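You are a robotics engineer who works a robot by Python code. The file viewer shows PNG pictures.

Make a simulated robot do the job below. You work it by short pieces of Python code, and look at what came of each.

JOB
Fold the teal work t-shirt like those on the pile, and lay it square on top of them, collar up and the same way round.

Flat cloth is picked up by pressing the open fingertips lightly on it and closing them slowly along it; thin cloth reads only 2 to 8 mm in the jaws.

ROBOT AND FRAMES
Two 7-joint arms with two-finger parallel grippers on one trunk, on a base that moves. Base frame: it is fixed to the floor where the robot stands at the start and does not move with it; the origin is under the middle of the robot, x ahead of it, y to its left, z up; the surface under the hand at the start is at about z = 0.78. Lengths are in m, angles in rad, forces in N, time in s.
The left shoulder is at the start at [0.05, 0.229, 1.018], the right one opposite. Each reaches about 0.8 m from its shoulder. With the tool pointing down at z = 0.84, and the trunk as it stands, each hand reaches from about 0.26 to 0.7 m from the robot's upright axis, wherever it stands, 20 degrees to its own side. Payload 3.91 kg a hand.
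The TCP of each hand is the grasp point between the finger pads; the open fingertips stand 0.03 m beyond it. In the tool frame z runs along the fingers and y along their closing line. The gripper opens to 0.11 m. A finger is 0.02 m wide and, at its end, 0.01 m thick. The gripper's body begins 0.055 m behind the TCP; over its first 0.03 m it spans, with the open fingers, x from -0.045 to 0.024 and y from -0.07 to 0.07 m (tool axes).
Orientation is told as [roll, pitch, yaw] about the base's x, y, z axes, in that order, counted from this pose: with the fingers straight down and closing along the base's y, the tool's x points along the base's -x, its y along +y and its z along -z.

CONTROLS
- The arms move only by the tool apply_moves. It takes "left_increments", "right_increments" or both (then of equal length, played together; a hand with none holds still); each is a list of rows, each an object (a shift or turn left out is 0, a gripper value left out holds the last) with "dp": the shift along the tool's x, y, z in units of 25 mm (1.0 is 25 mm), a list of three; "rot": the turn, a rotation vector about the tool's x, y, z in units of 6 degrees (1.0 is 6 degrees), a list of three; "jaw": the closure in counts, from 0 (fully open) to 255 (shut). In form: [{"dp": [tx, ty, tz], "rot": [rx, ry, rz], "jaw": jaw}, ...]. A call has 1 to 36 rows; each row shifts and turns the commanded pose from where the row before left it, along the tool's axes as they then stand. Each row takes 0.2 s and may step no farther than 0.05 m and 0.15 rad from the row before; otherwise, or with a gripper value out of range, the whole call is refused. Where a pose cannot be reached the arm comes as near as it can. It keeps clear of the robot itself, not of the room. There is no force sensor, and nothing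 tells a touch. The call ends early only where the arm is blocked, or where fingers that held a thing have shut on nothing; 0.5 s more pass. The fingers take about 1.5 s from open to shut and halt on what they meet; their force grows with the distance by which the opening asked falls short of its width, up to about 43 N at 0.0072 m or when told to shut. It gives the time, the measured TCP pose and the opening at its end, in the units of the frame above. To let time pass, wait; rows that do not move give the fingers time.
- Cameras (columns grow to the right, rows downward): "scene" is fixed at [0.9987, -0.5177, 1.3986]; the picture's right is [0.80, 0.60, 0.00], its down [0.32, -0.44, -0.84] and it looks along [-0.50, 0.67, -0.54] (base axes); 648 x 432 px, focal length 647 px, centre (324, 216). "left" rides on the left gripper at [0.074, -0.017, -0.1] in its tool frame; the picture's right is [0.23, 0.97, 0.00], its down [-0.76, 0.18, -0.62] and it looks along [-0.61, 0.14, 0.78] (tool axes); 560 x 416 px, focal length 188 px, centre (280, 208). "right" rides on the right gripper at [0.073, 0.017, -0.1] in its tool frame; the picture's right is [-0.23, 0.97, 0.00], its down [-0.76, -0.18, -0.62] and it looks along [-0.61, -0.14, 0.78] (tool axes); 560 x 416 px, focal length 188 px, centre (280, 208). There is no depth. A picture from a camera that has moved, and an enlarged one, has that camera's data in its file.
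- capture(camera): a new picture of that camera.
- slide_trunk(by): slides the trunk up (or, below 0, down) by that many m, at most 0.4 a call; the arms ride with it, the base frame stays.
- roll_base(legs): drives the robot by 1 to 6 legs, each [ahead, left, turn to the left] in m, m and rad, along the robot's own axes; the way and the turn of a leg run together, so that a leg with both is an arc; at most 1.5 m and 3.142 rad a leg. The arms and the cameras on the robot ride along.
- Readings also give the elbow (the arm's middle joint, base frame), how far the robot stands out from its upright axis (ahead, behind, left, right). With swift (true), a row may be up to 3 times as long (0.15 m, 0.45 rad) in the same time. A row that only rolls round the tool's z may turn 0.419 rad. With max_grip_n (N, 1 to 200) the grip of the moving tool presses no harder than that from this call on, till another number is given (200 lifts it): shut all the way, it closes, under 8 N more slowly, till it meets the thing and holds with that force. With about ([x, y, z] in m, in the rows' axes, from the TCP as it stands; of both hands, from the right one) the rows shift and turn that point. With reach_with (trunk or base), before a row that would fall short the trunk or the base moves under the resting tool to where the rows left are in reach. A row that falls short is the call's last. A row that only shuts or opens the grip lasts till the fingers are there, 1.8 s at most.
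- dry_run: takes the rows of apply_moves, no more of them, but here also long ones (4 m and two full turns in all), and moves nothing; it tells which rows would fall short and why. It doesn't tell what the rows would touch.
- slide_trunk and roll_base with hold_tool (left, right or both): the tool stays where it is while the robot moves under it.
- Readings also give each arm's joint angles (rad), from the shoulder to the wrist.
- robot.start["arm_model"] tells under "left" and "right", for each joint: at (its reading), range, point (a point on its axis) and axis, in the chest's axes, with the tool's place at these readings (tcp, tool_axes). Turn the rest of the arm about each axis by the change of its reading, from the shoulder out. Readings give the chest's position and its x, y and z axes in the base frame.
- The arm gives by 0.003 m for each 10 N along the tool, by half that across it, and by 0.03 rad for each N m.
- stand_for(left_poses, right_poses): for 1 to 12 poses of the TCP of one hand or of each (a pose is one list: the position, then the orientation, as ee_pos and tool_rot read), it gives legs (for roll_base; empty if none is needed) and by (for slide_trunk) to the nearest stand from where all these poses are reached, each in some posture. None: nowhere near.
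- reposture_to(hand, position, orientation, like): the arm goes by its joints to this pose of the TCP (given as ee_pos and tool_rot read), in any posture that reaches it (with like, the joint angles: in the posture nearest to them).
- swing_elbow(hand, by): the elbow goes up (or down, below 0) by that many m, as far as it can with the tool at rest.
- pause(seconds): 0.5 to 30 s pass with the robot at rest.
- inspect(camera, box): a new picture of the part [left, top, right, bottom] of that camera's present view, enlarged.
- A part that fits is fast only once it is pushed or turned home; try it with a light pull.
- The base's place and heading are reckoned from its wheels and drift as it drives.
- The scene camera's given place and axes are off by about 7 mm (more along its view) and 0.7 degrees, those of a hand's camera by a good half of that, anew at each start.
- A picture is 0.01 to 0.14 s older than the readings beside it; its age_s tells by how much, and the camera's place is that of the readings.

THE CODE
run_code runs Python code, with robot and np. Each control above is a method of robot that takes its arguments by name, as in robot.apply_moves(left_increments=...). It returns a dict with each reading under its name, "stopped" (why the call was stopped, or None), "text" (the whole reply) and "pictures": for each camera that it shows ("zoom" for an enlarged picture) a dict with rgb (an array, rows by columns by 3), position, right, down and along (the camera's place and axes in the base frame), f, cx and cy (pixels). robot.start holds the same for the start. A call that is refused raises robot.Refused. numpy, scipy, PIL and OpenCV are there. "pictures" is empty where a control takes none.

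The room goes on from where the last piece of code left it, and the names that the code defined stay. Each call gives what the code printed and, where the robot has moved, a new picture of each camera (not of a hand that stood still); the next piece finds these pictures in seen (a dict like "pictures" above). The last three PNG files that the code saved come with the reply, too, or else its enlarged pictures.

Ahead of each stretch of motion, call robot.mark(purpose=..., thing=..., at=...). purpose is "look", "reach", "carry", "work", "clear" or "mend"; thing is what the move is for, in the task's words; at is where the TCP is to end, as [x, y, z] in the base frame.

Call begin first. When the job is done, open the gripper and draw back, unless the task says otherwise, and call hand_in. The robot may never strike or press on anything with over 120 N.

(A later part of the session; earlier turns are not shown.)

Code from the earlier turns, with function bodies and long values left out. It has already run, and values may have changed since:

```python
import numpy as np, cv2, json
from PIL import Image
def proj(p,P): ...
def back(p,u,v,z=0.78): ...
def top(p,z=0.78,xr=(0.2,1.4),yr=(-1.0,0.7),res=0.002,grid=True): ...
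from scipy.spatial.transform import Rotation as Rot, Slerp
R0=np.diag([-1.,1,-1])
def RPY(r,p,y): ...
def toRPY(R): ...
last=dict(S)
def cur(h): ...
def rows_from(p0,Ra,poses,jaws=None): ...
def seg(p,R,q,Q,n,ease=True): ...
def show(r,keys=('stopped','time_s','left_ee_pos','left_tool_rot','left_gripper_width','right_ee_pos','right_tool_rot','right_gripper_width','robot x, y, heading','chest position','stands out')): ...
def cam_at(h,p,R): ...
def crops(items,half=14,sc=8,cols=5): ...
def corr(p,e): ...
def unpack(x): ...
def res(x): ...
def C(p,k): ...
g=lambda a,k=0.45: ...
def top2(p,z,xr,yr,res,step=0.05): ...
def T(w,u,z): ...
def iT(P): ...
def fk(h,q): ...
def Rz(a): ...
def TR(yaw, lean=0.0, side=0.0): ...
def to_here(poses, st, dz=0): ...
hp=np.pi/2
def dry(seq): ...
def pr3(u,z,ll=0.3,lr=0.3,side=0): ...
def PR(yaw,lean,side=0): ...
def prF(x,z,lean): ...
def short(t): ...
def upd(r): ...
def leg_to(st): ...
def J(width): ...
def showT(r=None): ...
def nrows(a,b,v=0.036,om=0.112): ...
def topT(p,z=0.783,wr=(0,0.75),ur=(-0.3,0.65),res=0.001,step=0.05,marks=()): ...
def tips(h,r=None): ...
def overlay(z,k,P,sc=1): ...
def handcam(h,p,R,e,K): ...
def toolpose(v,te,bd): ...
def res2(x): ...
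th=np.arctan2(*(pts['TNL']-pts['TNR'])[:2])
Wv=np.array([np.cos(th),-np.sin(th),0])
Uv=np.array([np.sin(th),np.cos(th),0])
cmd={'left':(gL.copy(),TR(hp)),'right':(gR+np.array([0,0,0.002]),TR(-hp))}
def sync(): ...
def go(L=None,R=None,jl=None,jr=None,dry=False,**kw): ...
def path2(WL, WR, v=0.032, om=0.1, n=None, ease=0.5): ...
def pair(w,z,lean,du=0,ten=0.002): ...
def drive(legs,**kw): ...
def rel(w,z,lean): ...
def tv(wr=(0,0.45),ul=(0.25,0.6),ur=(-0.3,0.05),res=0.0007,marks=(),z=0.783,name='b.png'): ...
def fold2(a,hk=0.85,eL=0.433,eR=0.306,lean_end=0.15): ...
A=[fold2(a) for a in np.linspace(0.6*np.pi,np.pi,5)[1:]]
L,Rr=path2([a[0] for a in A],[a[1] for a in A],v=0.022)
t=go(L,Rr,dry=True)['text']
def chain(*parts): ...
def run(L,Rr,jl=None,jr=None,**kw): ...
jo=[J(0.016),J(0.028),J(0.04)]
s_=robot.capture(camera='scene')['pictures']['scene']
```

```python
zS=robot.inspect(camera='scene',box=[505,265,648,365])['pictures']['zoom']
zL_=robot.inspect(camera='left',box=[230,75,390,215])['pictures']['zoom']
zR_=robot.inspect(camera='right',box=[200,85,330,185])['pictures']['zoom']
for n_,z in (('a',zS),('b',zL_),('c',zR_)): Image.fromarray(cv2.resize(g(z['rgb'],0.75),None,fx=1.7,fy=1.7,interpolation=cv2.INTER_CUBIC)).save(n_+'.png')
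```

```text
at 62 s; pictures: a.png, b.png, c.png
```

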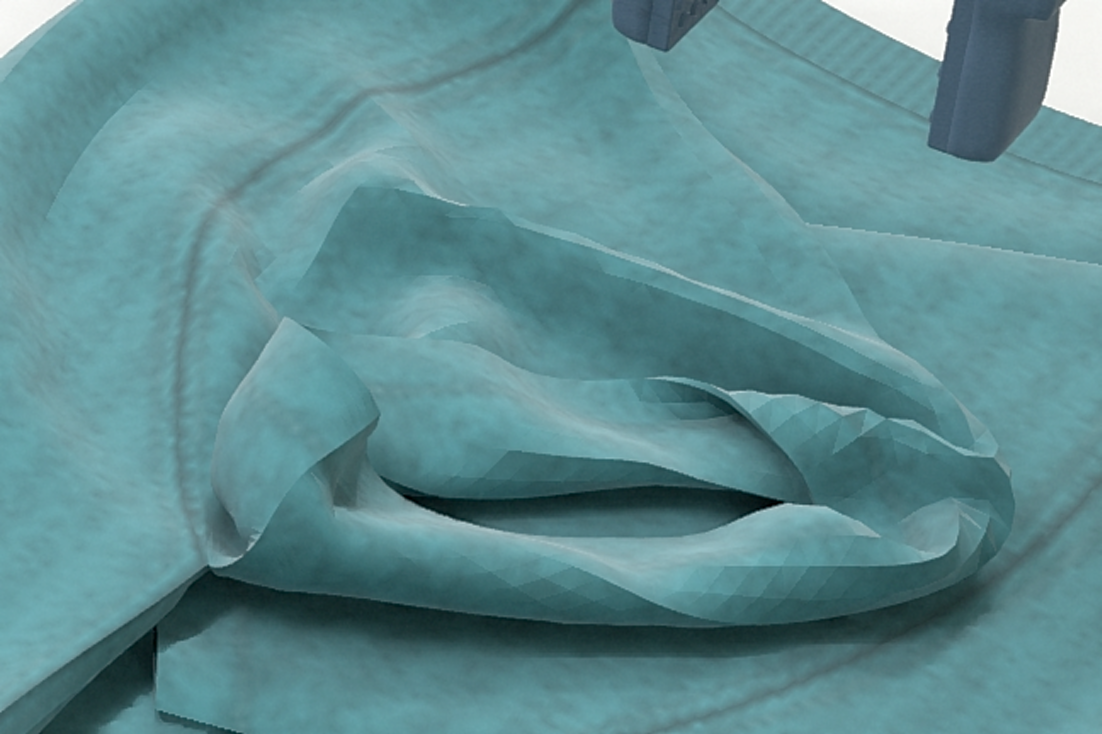

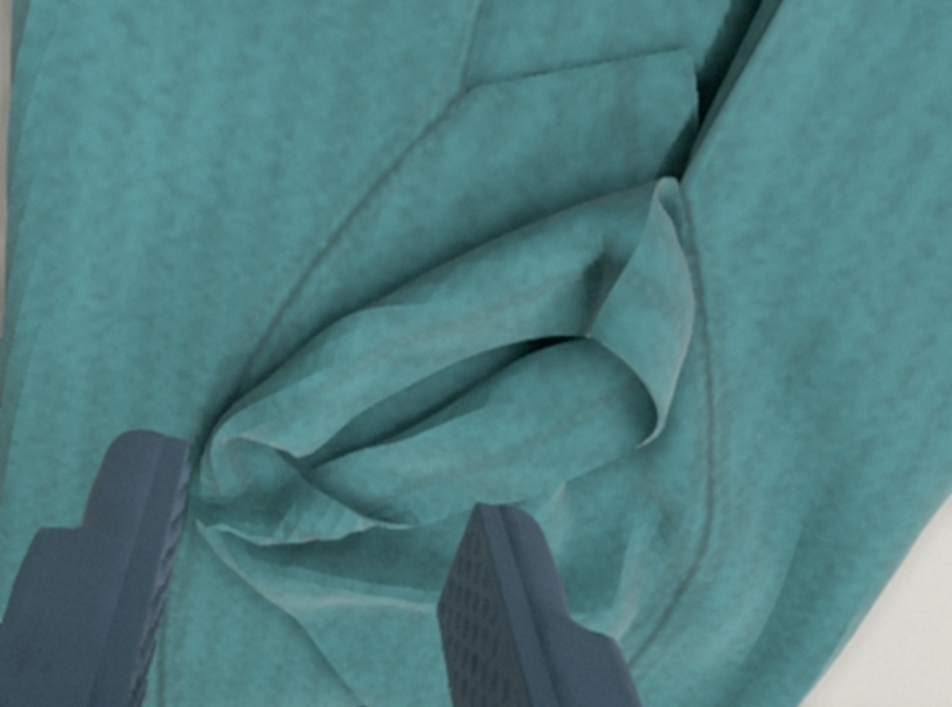

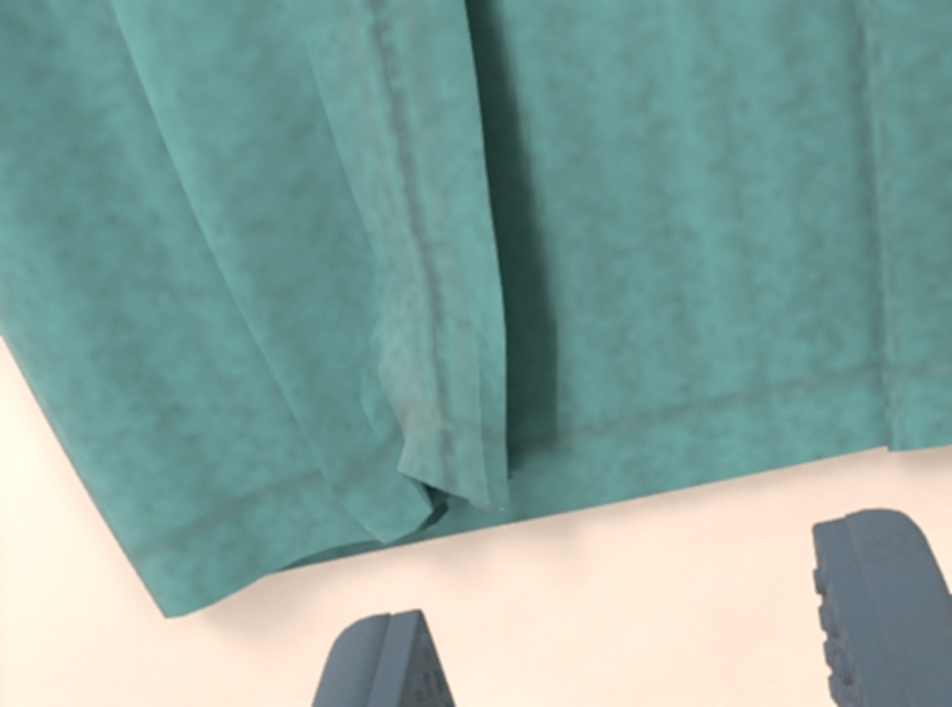

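```python
def tri(obs_):
    A_=np.zeros((3,3)); b_=np.zeros(3); rays=[]
    for p,(u,v) in obs_:
        d=np.array(p['along'])+np.array(p['right'])*(u-p['cx'])/p['f']+np.array(p['down'])*(v-p['cy'])/p['f']; d/=np.linalg.norm(d)
        M=np.eye(3)-np.outer(d,d); A_+=M; b_+=M@p['position']; rays.append((M,p['position']))
    X=np.linalg.solve(A_,b_); return X,max(np.linalg.norm(M@(X-o)) for M,o in rays)
cs,cl=C(zS,'scene'),C(zL_,'left')
for nm,a,b in [('armpit',(212,568),(668,180)),('SN',(287,318),(657,442)),('crease',(378,420),(590,335)),('slit end',(805,500),(305,465)),('cuff1 corner',(157,712),(685,48)),('ridge start',(355,188),(615,630)),('tip',(1005,470),(200,520)),('upper cuff',(690,378),(400,527)),('kink',(960,505),(228,437))]:
    X,e=tri([(cs,np.array(a)/1.7),(cl,np.array(b)/1.7)]); print(nm,iT(X).round(3),round(e,4))
print(last['left_joint angles'],last['right_joint angles'])
```

```text
armpit [0.361 0.26  0.795] 0.0017
SN [0.341 0.315 0.808] 0.0006
crease [0.371 0.292 0.817] 0.0006
slit end [0.428 0.353 0.794] 0.001
cuff1 corner [0.366 0.236 0.781] 0.0012
ridge start [0.32  0.385 0.787] 0.001
tip [0.453 0.372 0.806] 0.001
upper cuff [0.398 0.362 0.799] 0.0007
kink [0.452 0.341 0.817] 0.0023
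[1.883, 0.482, -1.878, 0.726, -1.295, 1.581, -1.342] [1.902, 0.22, -1.836, 0.909, -1.199, 1.628, -0.929]
at 62 s; pictures: none, as the robot has not moved
```

```python
yw=np.radians(143); dirv=np.array([0.8,-0.6])
def SW(w,u,z,lean): 
    ax=0.6*Wv+0.8*Uv
    return (T(w,u,z),Rot.from_rotvec(-lean*ax).as_matrix()@TR(yw))
W=[SW(0.335,0.363,0.87,0.15),SW(0.337,0.362,0.825,0.2)]
L1,_=path2(W,None,v=0.028); save=dict(cmd); cmd['left']=L1[-1]
L2,_=path2([SW(0.39,0.334,0.823,0.2),SW(0.445,0.305,0.823,0.25),SW(0.462,0.297,0.84,0.3),SW(0.44,0.28,0.90,0.3)],None,v=0.014); cmd.update(save)
L=L1+L2; jl=[J(0.055),J(0.07)]+[J(0.07)]*(len(L)-2); print(len(L))
robot.mark(purpose='mend',thing='smooth the turned-back sleeve of the teal work t-shirt',at=[float(a) for a in L[-1][0]])
r=run(L,None,jl,None)
z=robot.inspect(camera='scene',box=[470,240,648,380])
```

```text
29
stopped None t 68.4
left [0.4401 0.28   0.8994] [-0.003  0.297  2.498] 0.0701
right [ 0.3692 -0.1205  0.9493] [-0.003 -0.002 -1.572] 0.0397
base [-0.2221 -0.0031] -0.0145 chest z 1.0204
at 68 s; pictures: scene, left, 143_zoom.png
```

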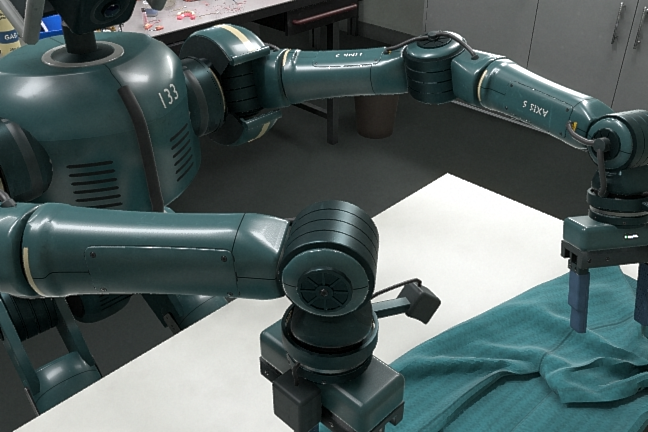

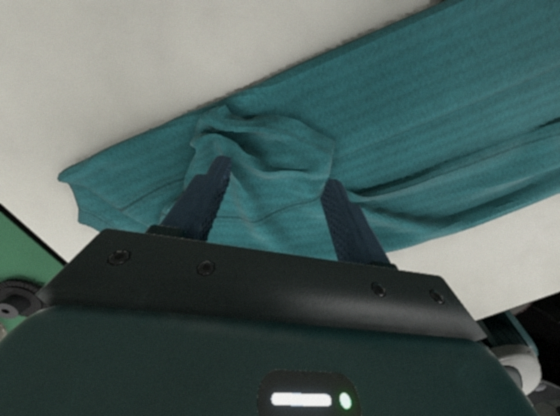

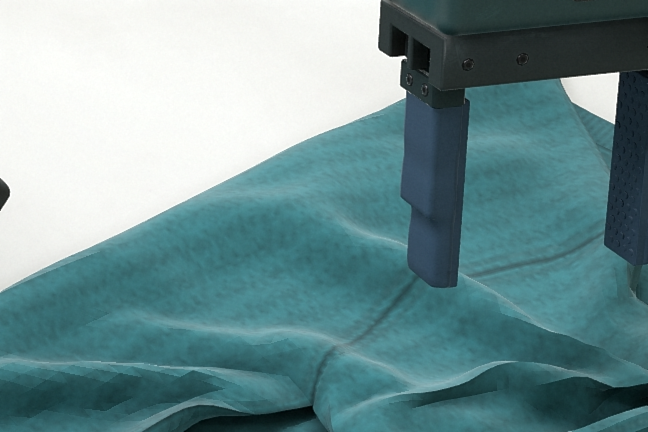

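```python
a=topT(C(seen['scene'],'scene'),0.786,wr=(0.15,0.6),ur=(-0.25,0.62),res=0.0009)
b=topT(C(seen['left'],'left'),0.786,wr=(0.15,0.6),ur=(-0.25,0.62),res=0.0009)
Image.fromarray(np.vstack([a,b])).save('a.png')
zL_=robot.inspect(camera='left',box=[150,70,410,263])['pictures']['zoom']
zS=robot.inspect(camera='scene',box=[440,290,648,429])['pictures']['zoom']
for n_,z in (('b',zL_),('c',zS)): Image.fromarray(cv2.resize(g(z['rgb'],0.75),None,fx=1.7,fy=1.7,interpolation=cv2.INTER_CUBIC)).save(n_+'.png')
```

```text
at 68 s; pictures: a.png, b.png, c.png
```

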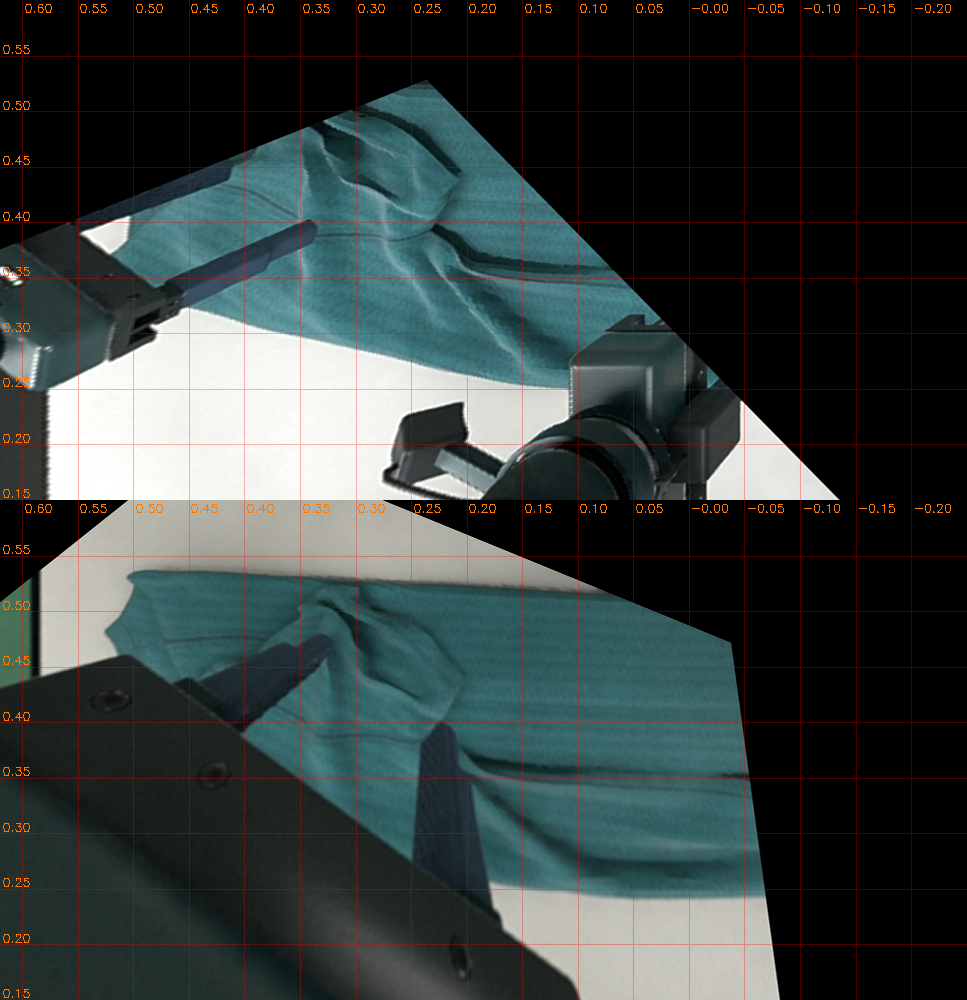

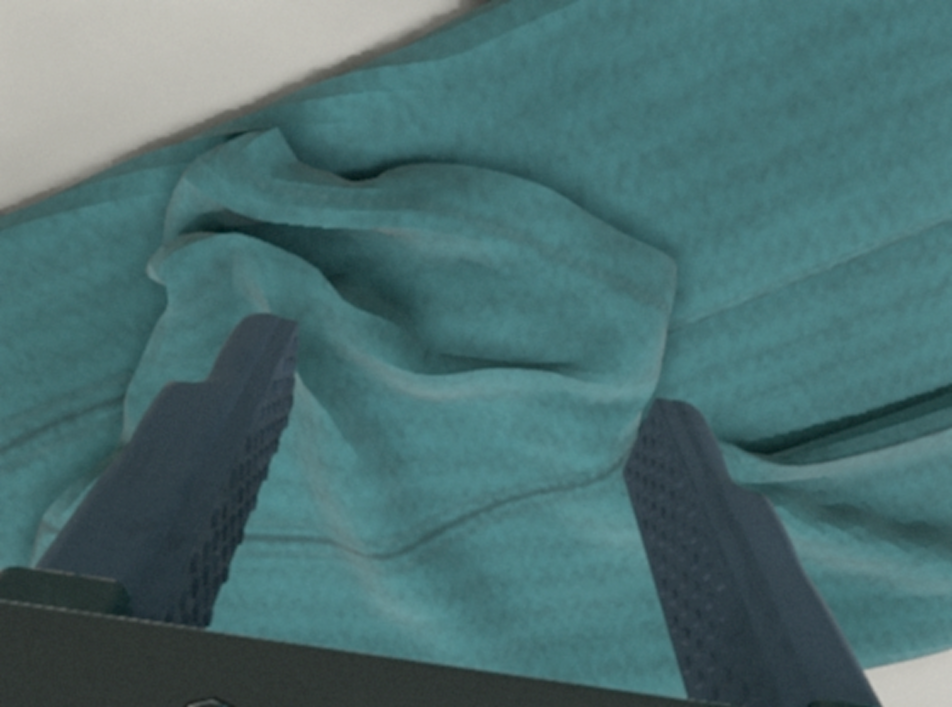

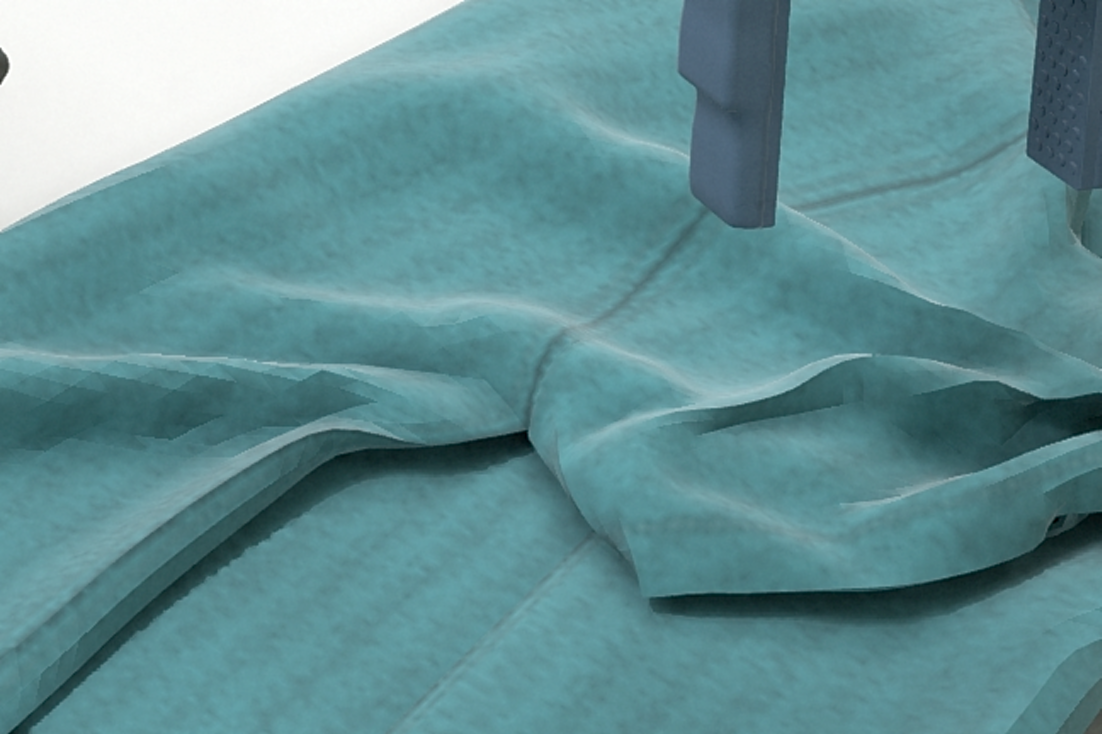

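```python
robot.mark(purpose='mend',thing='draw the near shoulder fold of the teal work t-shirt back out',at=[float(a) for a in T(0.275,0.43,0.817)])
L,_=path2([(T(0.345,0.42,0.895),TR(np.pi-0.2))],None,v=0.03)
r=run(L,None,[J(0.08)]*len(L),None)
s_=robot.capture(camera='scene')['pictures']['scene']; l_=robot.capture(camera='left')['pictures']['left']
a=topT(C(s_,'scene'),0.786,wr=(0.2,0.58),ur=(0.0,0.62),res=0.0007)
b=topT(C(l_,'left'),0.786,wr=(0.2,0.58),ur=(0.0,0.62),res=0.0007)
Image.fromarray(np.vstack([a,b])).save('a.png')
z=robot.inspect(camera='scene',box=[470,240,648,360])['pictures']['zoom']; Image.fromarray(cv2.resize(g(z['rgb'],0.75),None,fx=1.5,fy=1.5,interpolation=cv2.INTER_CUBIC)).save('b.png')
```

```text
stopped None t 70.4
left [0.3459 0.4207 0.8947] [ 0.    -0.003  2.943] 0.0803
right [ 0.3693 -0.1205  0.9493] [-0.003 -0.002 -1.572] 0.0397
base [-0.2221 -0.0031] -0.0145 chest z 1.0203
at 70 s; pictures: scene, left, a.png, b.png
```

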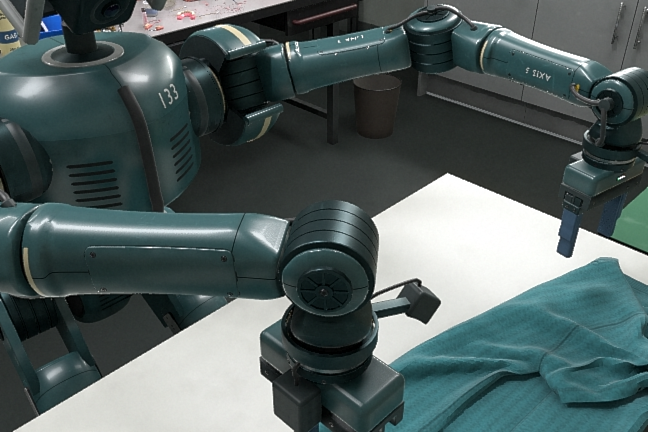

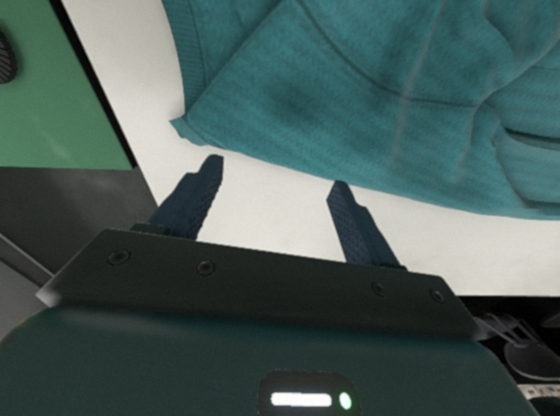

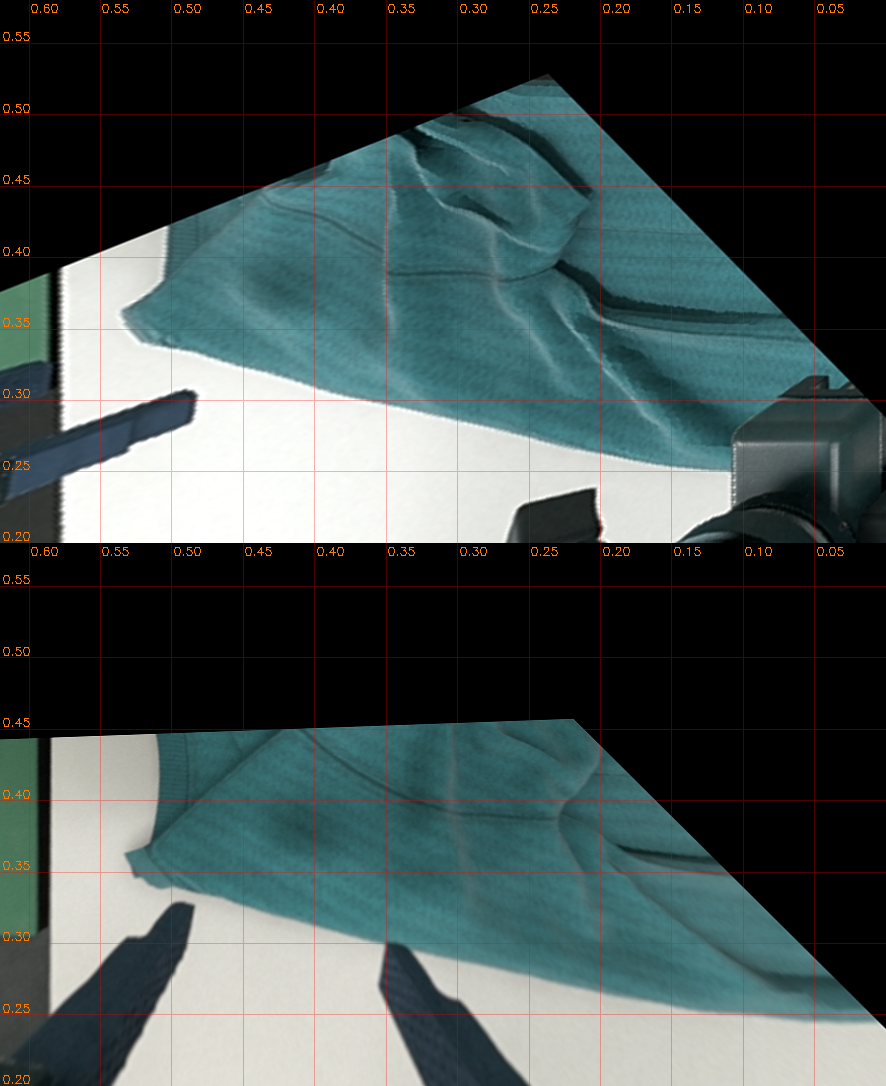

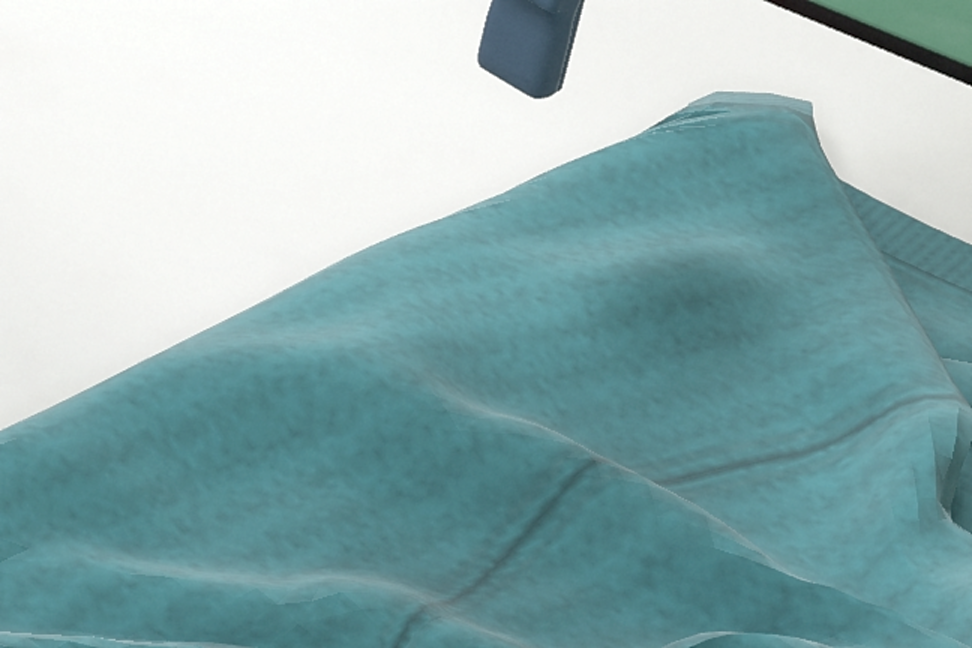

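```python
showT()
robot.mark(purpose='mend',thing='pinch the near fold line at the shoulder of the teal work t-shirt and roll it back out',at=[float(a) for a in T(0.275,0.475,0.822)])
y1=np.radians(66)
L,_=path2([(T(0.376,0.452,0.85),TR(y1+0.1)),(T(0.377,0.453,0.8145),TR(y1))],None,v=0.016,om=0.11,ease=0.5); print(len(L))
r=run(L,None,[J(0.06),J(0.042)]+[J(0.042)]*(len(L)-2),None)
z=robot.inspect(camera='scene',box=[540,230,648,330])
```

```text
stopped None t 70.4
left [0.3459 0.4207 0.8947] [ 0.    -0.003  2.943] 0.0803
right [ 0.3693 -0.1205  0.9493] [-0.003 -0.002 -1.572] 0.0397
base [-0.2221 -0.0031] -0.0145 chest z 1.0203
19
stopped None t 74.5
left [0.3772 0.4528 0.8149] [0.004 0.004 1.152] 0.0422
right [ 0.3692 -0.1206  0.9494] [-0.003 -0.002 -1.572] 0.0397
base [-0.2221 -0.0031] -0.0145 chest z 1.0204
at 75 s; pictures: scene, left, 155_zoom.png
```

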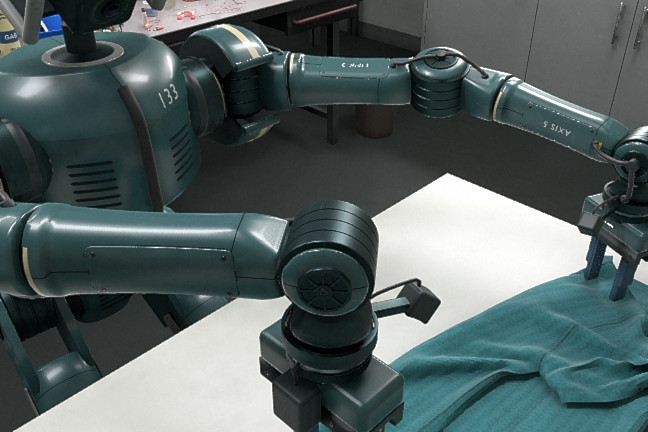

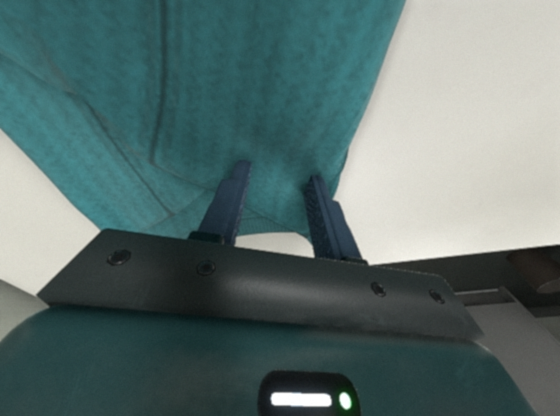

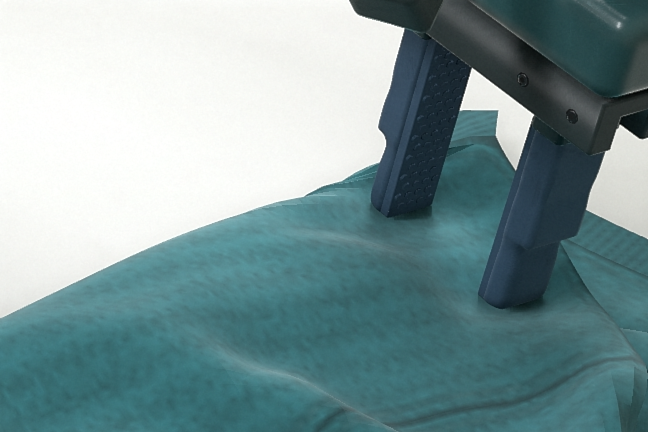

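```python
P_=(T(0.377,0.453,0.8137),TR(y1))
r=go([P_]*3,None,[J(0.029),J(0.016),255],None); showT()
z=robot.inspect(camera='scene',box=[540,230,648,330])
```

```text
stopped None t 76.5
left [0.3773 0.4527 0.8148] [0.004 0.004 1.152] 0.0035
right [ 0.3691 -0.1206  0.9494] [-0.003 -0.002 -1.572] 0.0397
base [-0.2221 -0.0031] -0.0145 chest z 1.0203
at 77 s; pictures: scene, left, 158_zoom.png
```

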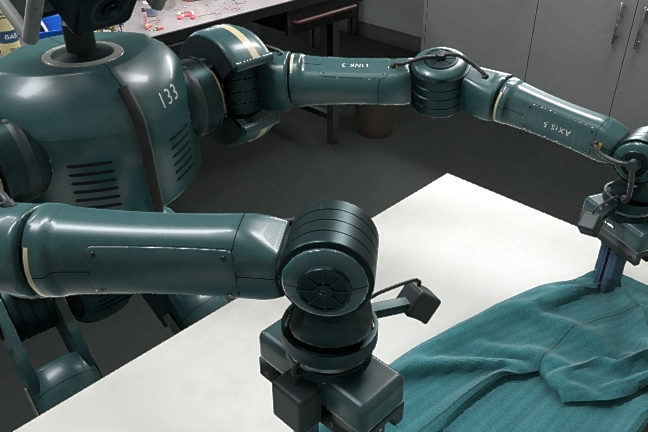

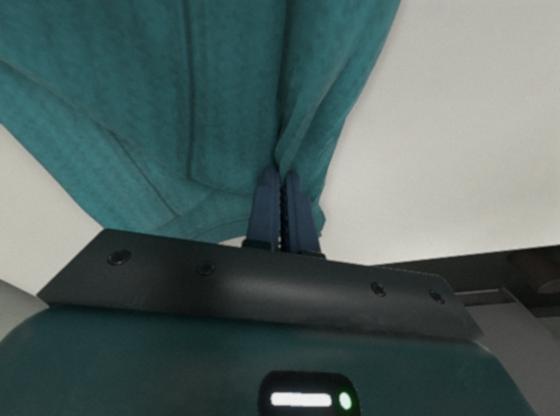

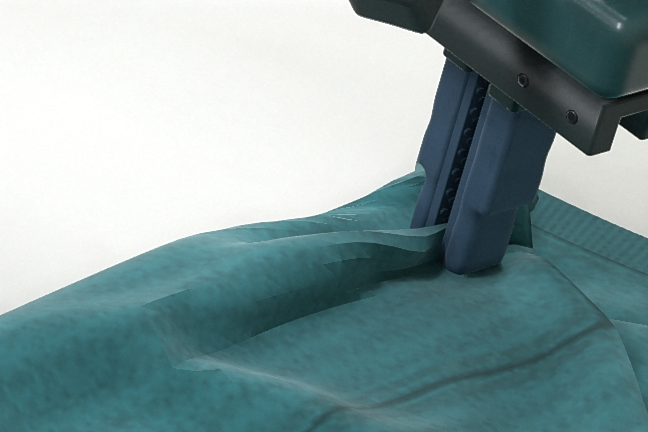

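```python
L,_=path2([(T(0.365,0.456,0.84),TR(y1+0.08,0.05)),(T(0.325,0.465,0.85),TR(y1+0.22,0.15)),(T(0.285,0.473,0.835),TR(hp-0.08,0.25)),(T(0.264,0.476,0.824),TR(hp,0.3))],None,v=0.014); print(len(L))
r=run(L,None)
s_=robot.capture(camera='scene')['pictures']['scene']; l_=robot.capture(camera='left')['pictures']['left']
a=topT(C(s_,'scene'),0.786,wr=(0.2,0.58),ur=(0.0,0.62),res=0.0007)
b=topT(C(l_,'left'),0.786,wr=(0.2,0.58),ur=(0.0,0.62),res=0.0007)
Image.fromarray(np.vstack([a,b])).save('a.png')
```

```text
11
stopped None t 82.3
left [0.2651 0.4758 0.8243] [-0.295  0.002  1.569] 0.0032
right [ 0.3693 -0.1206  0.9493] [-0.003 -0.002 -1.572] 0.0397
base [-0.2221 -0.0031] -0.0145 chest z 1.0203
at 83 s; pictures: scene, left, a.png
```

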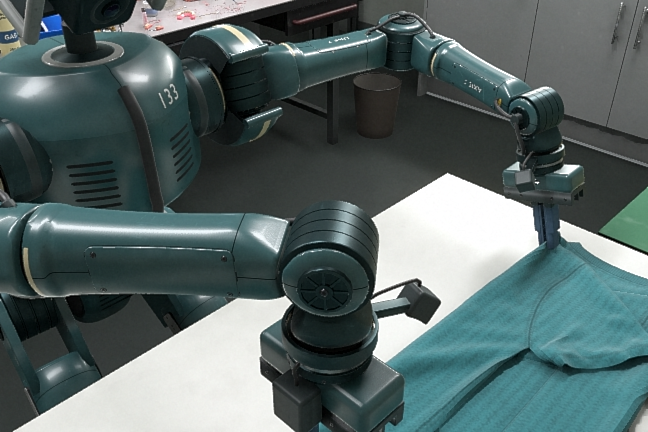

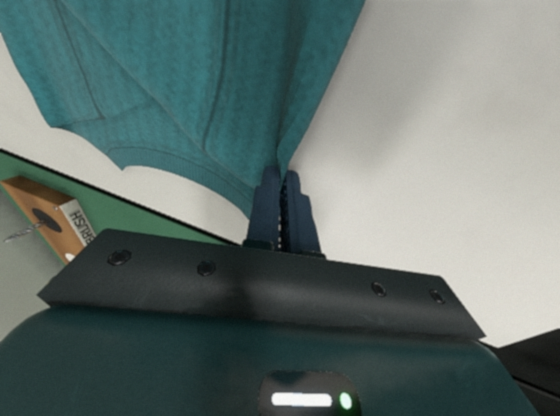

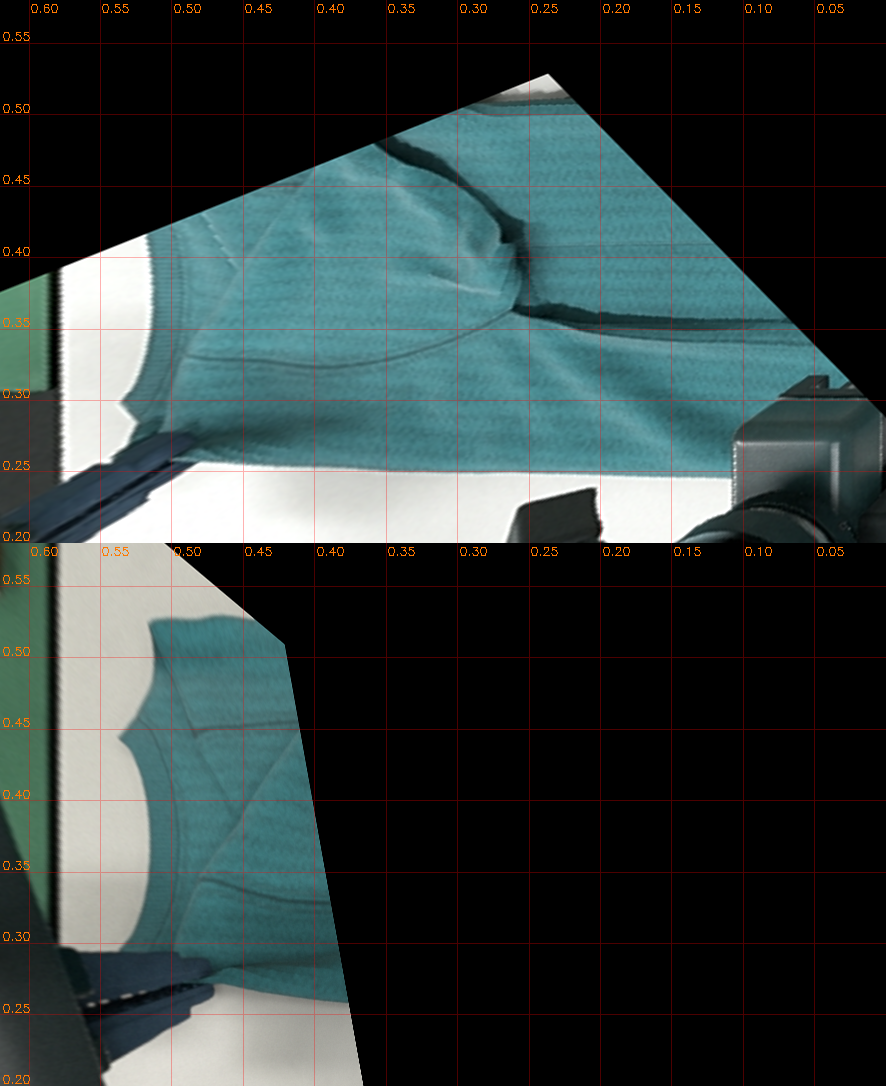

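```python
robot.mark(purpose='clear',thing='teal work t-shirt, near shoulder fold',at=[float(a) for a in T(0.30,0.36,0.96)])
L1,_=path2([(T(0.252,0.476,0.824),TR(hp,0.3))],None,n=3,ease=0); save=dict(cmd); cmd['left']=L1[-1]
L2,_=path2([(T(0.24,0.474,0.865),TR(hp,0.25)),(T(0.30,0.34,0.97),TR(hp+0.3,0.1))],None,v=0.03); cmd.update(save)
L=L1+L2
r=run(L,None,[J(0.014),J(0.024),J(0.034)]+[J(0.034)]*3+[J(0.05)]*(len(L)-6),None)
s_=robot.capture(camera='scene')['pictures']['scene']; l_=robot.capture(camera='left')['pictures']['left']
a=topT(C(s_,'scene'),0.786,wr=(0.2,0.58),ur=(0.0,0.62),res=0.0007)
b=topT(C(l_,'left'),0.786,wr=(0.2,0.58),ur=(0.0,0.62),res=0.0007)
Image.fromarray(np.vstack([a,b])).save('a.png')
```

```text
stopped None t 85.7
left [0.3012 0.3398 0.9696] [-0.091  0.026  1.871] 0.0502
right [ 0.3693 -0.1204  0.9494] [-0.004 -0.002 -1.571] 0.0397
base [-0.2221 -0.0031] -0.0145 chest z 1.0201
at 86 s; pictures: scene, left, a.png
```

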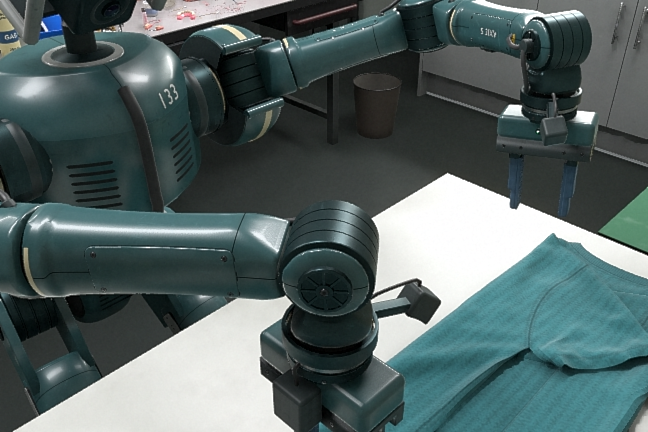

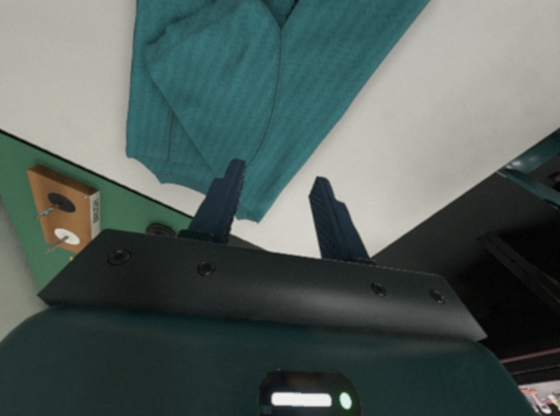

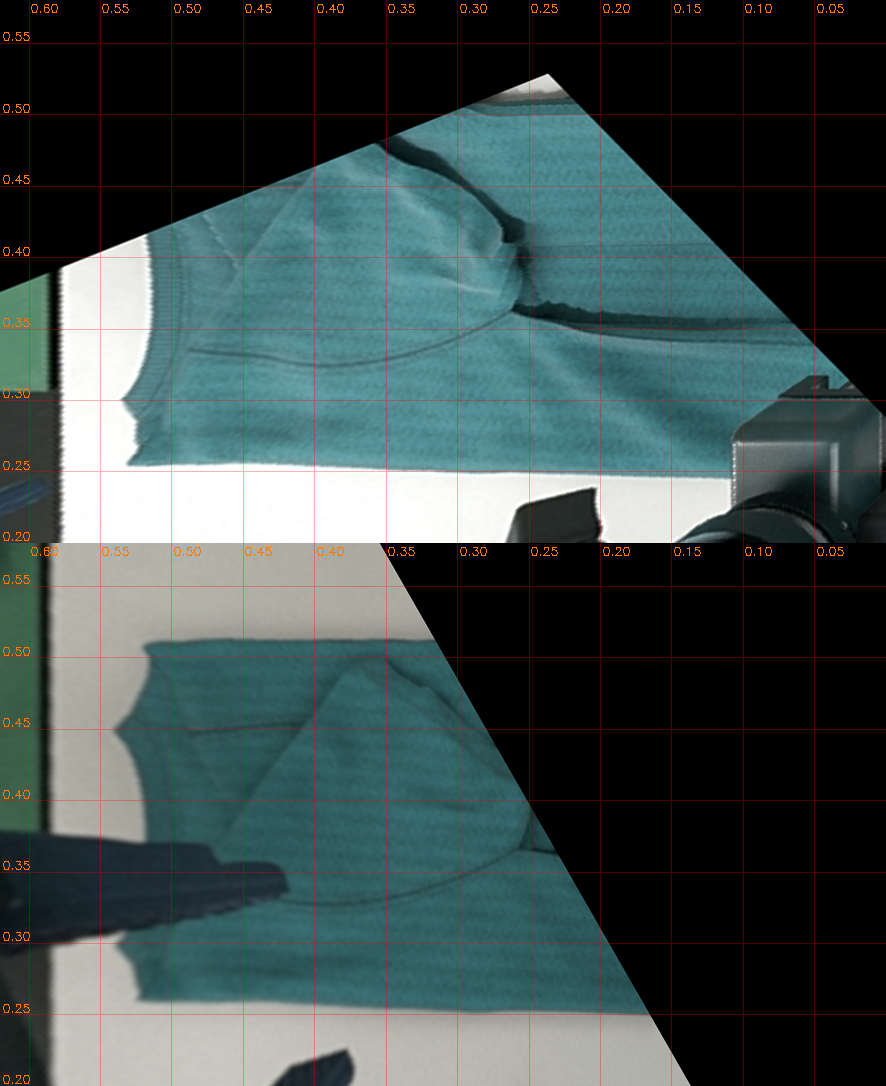

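```python
def TR2(yaw,lean=0.0,tilt=0.0):
    # lean about the closing line (fingers into the table), then tilt about w (fingers toward +u)
    return Rz(-th)@Rot.from_rotvec([tilt,0,0]).as_matrix()@Rot.from_rotvec([0,-lean,0]).as_matrix()@Rz(yaw)@R0
wN,wF=0.278,0.487
def p3(u,z,tilt=0,ll=0,lr=0): return (T(wN,u,z),TR2(np.pi,ll,tilt)),(T(wF,u,z),TR2(-np.pi,lr,tilt))
now=tuple(iT(list(last['robot x, y, heading'][:2])+[0])[:2])+(last['robot x, y, heading'][2]+th,)
pre=[(now,((T(0.28,0.2,0.95),TR(2.3)),(T(0.40,-0.14,0.95),TR(-2.2))))]
for phi in [0.45,0.6,0.75]:
  for x0 in [-0.05,0.0,0.05]:
    sa=(-0.175,-0.15-x0,phi)
    seq=[(sa,p3(-0.15,0.88,0.1)),(sa,p3(-0.15,0.812,0.1)),(sa,p3(-0.15,0.812,0.33))]+[(sa,p3(-0.15+d_,0.812+d_,0.1,0.25,0.25)) for d_ in(0.1,0.15,0.2)]
    print(phi,x0,short(dry(pre+seq)))
```

```text
0.45 -0.05 left row 2, 3, 4, 5  joint 2 at its end (1 is at the shoulder); short by 0.055
0.45 0.0 left row 2, 3, 4  joint 2 at its end (1 is at the shoulder); short by 0.012 | right row 7  the arm is stretched; short by 0.008
0.45 0.05 right row 7  the arm is stretched; short by 0.058
0.6 -0.05 left row 2, 3, 4, 5  joint 2 at its end (1 is at the shoulder); short by 0.106
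0.6 0.0 left row 2, 3, 4, 5  joint 2 at its end (1 is at the shoulder); short by 0.065
0.6 0.05 left row 2, 3, 4, 5  joint 2 at its end (1 is at the shoulder); short by 0.027 | right row 7  the arm is stretched; short by 0.003
0.75 -0.05 left row 2, 3, 4, 5, 6  joint 2 at its end (1 is at the shoulder); short by 0.154
0.75 0.0 left row 2, 3, 4, 5  joint 2 at its end (1 is at the shoulder); short by 0.116
0.75 0.05 left row 2, 3, 4, 5  joint 2 at its end (1 is at the shoulder); short by 0.08
at 86 s; pictures: scene
```

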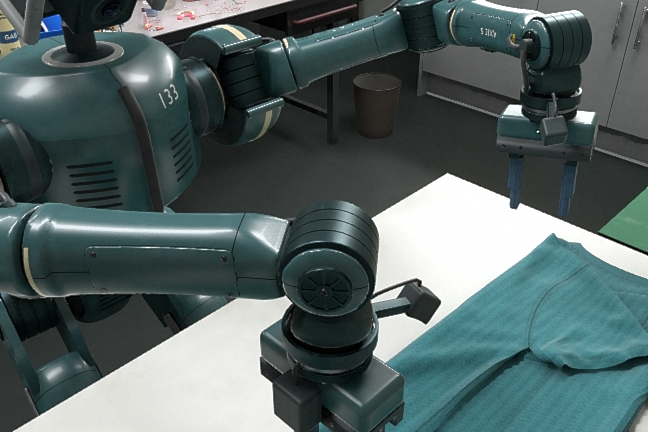

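```python
def pl(p): return [float(a) for a in p[0]]+[float(a) for a in toRPY(p[1])]
for u in [-0.15,0.0,0.48]:
    a,b=p3(u,0.812,0.2 if u<0.2 else -0.2)
    r=robot.stand_for(left_poses=[pl(a)],right_poses=[pl(b)]); print(u,r['text'].replace('\n',' '))
for phi in [0.2,0.3,0.4]:
  for x0 in [-0.05,0.0,0.05]:
    sa=(-0.175,-0.15-x0,phi)
    seq=[(sa,p3(-0.15,0.88,0.1,0.1,0.1)),(sa,p3(-0.15,0.812,0.1,0.1,0.1)),(sa,p3(-0.15,0.812,0.33,0.1,0.1))]+[(sa,p3(-0.15+d_,0.812+d_,0.3,0.3,0.45)) for d_ in(0.1,0.15,0.2)]
    print(phi,x0,short(dry(pre+seq)))
print('end')
for phi in [0.3,0.45,0.6]:
  for x1 in [0.0,0.05,0.1,0.15]:
    sb=(-0.175,0.49-x1,phi)
    seq=[(sb,p3(0.49-x1+0.04,0.95,0.0,0.3,0.3)),(sb,p3(0.49,0.84,-0.1,0.1,0.1)),(sb,p3(0.49,0.812,-0.4,0.1,0.1))]
    print(phi,x1,short(dry(pre+seq)))
```

```text
-0.15 legs: None by: None
0.0 legs: None by: None
0.48 legs: [[0.225, 0.9, 0.0], [0.0, 0.0, -0.524]] by: 0.0
0.2 -0.05 OK
0.2 0.0 right row 7  joint 2 at its end (1 is at the shoulder); short by 0.013
0.2 0.05 right row 7  joint 2, 4 at its end (1 is at the shoulder); short by 0.068
0.3 -0.05 left row 4  joint 2 at its end (1 is at the shoulder); short by 0.0
0.3 0.0 OK
0.3 0.05 right row 7  the arm is stretched; short by 0.029
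0.4 -0.05 left row 2, 3, 4, 5  joint 2 at its end (1 is at the shoulder); short by 0.026
0.4 0.0 left row 4  joint 2 at its end (1 is at the shoulder); short by 0.0
0.4 0.05 OK
end
0.3 0.0 OK
0.3 0.05 right row 4  the arm is stretched; short by 0.005
0.3 0.1 right row 3, 4  the arm is stretched; short by 0.003
0.3 0.15 right row 3, 4  the arm is stretched; short by 0.045
0.45 0.0 OK
0.45 0.05 OK
0.45 0.1 OK
0.45 0.15 right row 4  the arm is stretched; short by 0.023
0.6 0.0 left row 3  joint 2 at its end (1 is at the shoulder); short by 0.057
0.6 0.05 OK
0.6 0.1 OK
0.6 0.15 OK
at 86 s; pictures: scene
```

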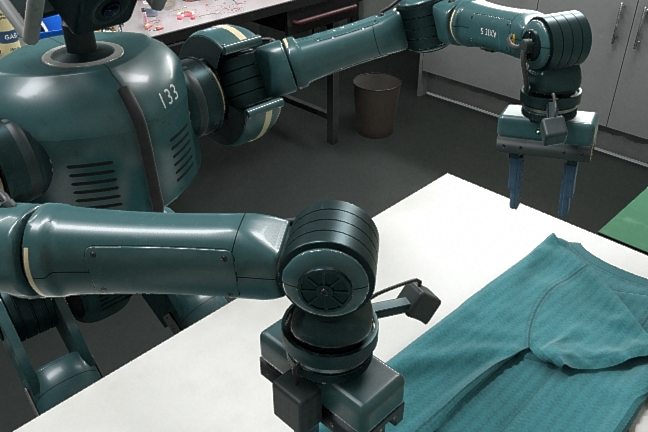

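```python
robot.mark(purpose='reach',thing='teal work t-shirt, both hem corners',at=[float(a) for a in T(wN,-0.145,0.812)])
sa=(-0.178,-0.15,0.3)
r=drive([leg_to(sa)]); showT()
a,b=p3(-0.148,0.875,0.1,0.05,0.05)
L,Rr=path2([a],[b],v=0.036,om=0.11); print(len(L))
jj=[J(0.046)]*len(L)
r=run(L,Rr,jj,jj)
def tv2(wr,ur,res=0.0005,z=0.786,marks=(),name='b.png'):
    global pl_,pr_
    pl_=robot.capture(camera='left')['pictures']['left']; pr_=robot.capture(camera='right')['pictures']['right']
    Image.fromarray(np.hstack([topT(C(pl_,'left'),z,wr=wr,ur=ur,res=res,marks=marks),topT(C(pr_,'right'),z,wr=wr,ur=ur,res=res,marks=marks)])).save(name)
tv2((0.15,0.6),(-0.28,0.02),res=0.0006,z=0.784,marks=[(wN,-0.148),(wF,-0.148)])
```

```text
stopped None t 87.7
left [0.2067 0.3463 0.9693] [-0.092  0.026  2.199] 0.0502
right [ 0.4204 -0.0672  0.9492] [-0.004 -0.002 -1.243] 0.0397
base [-0.1736 -0.1471] 0.3145 chest z 1.0202
19
stopped None t 92.2
left [ 0.278  -0.1489  0.8753] [-0.1    0.051  3.135] 0.0461
right [ 0.4867 -0.1486  0.8745] [-0.097  0.047  3.138] 0.0458
base [-0.1736 -0.1474] 0.3145 chest z 1.0204
at 92 s; pictures: scene, right, left, b.png
```

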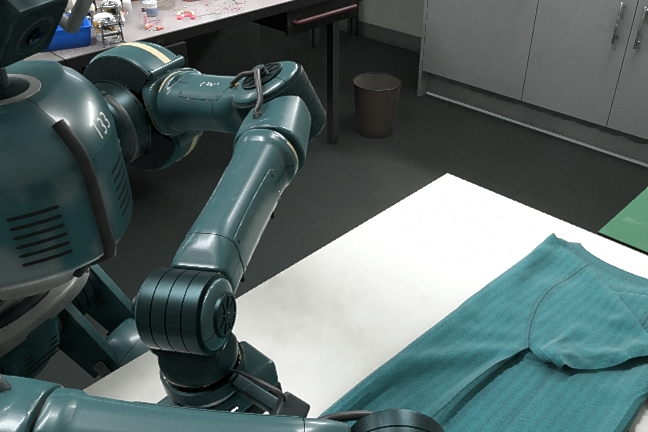

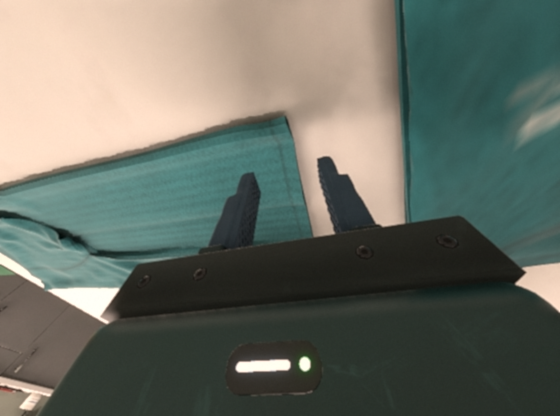

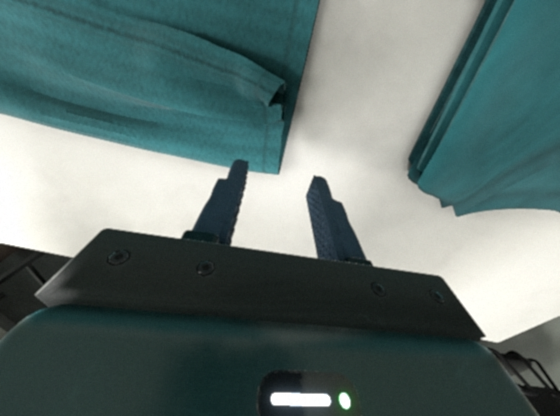

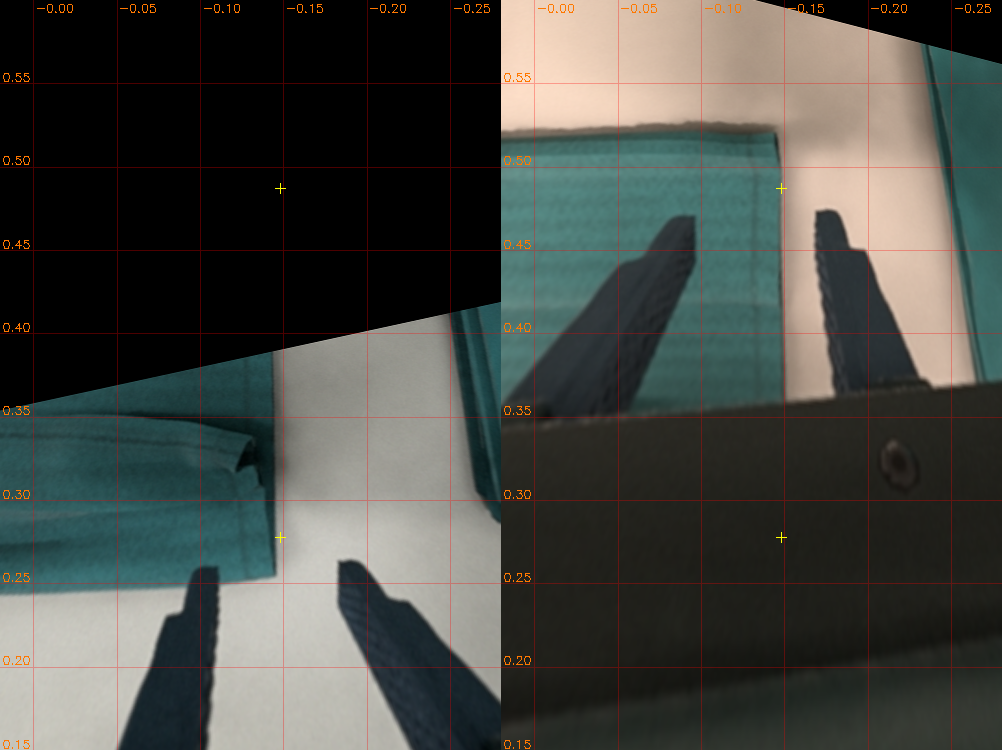

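```python
wN,wF=0.280,0.492
def edge_pose(w,uI,zt_,t,g_,yaw,sg=1,lean=0.05):
    # sg=+1: cloth lies toward +u of the outer finger. uI: place of the inner pad's tip
    uO=uI-sg*g_*np.cos(t); zO=zt_+0.006*np.sin(t)+0.0094*np.sin(lean)
    u=uO+sg*(g_/2*np.cos(t)-0.029*np.cos(lean)*np.sin(t)); z=zO+g_/2*np.sin(t)+0.029*np.cos(t)*np.cos(lean)
    return T(w-0.029*np.sin(lean),u,z),TR2(yaw,lean,sg*t)
ztL,ztR=0.7785,0.7795
a=edge_pose(wN,-0.107,ztL,0.13,0.046,np.pi); b=edge_pose(wF,-0.108,ztR,0.13,0.046,-np.pi)
print(iT(a[0]),iT(b[0]))
L,Rr=path2([a],[b],v=0.014,ease=0.8)
r=run(L,Rr)
zl_=robot.inspect(camera='left',box=[200,120,360,240]); zr_=robot.inspect(camera='right',box=[200,120,360,240])
```

```text
[ 0.2785506  -0.13356062  0.81144855] [ 0.4905506  -0.13456062  0.81244855]
stopped None t 93.9
left [ 0.2781 -0.1339  0.813 ] [-0.133  0.049  3.133] 0.0461
right [ 0.4901 -0.1355  0.8159] [-0.126  0.049  3.137] 0.0458
base [-0.1737 -0.1474] 0.3145 chest z 1.0199
at 94 s; pictures: scene, right, left, 213_zoom.png, 214_zoom.png
```

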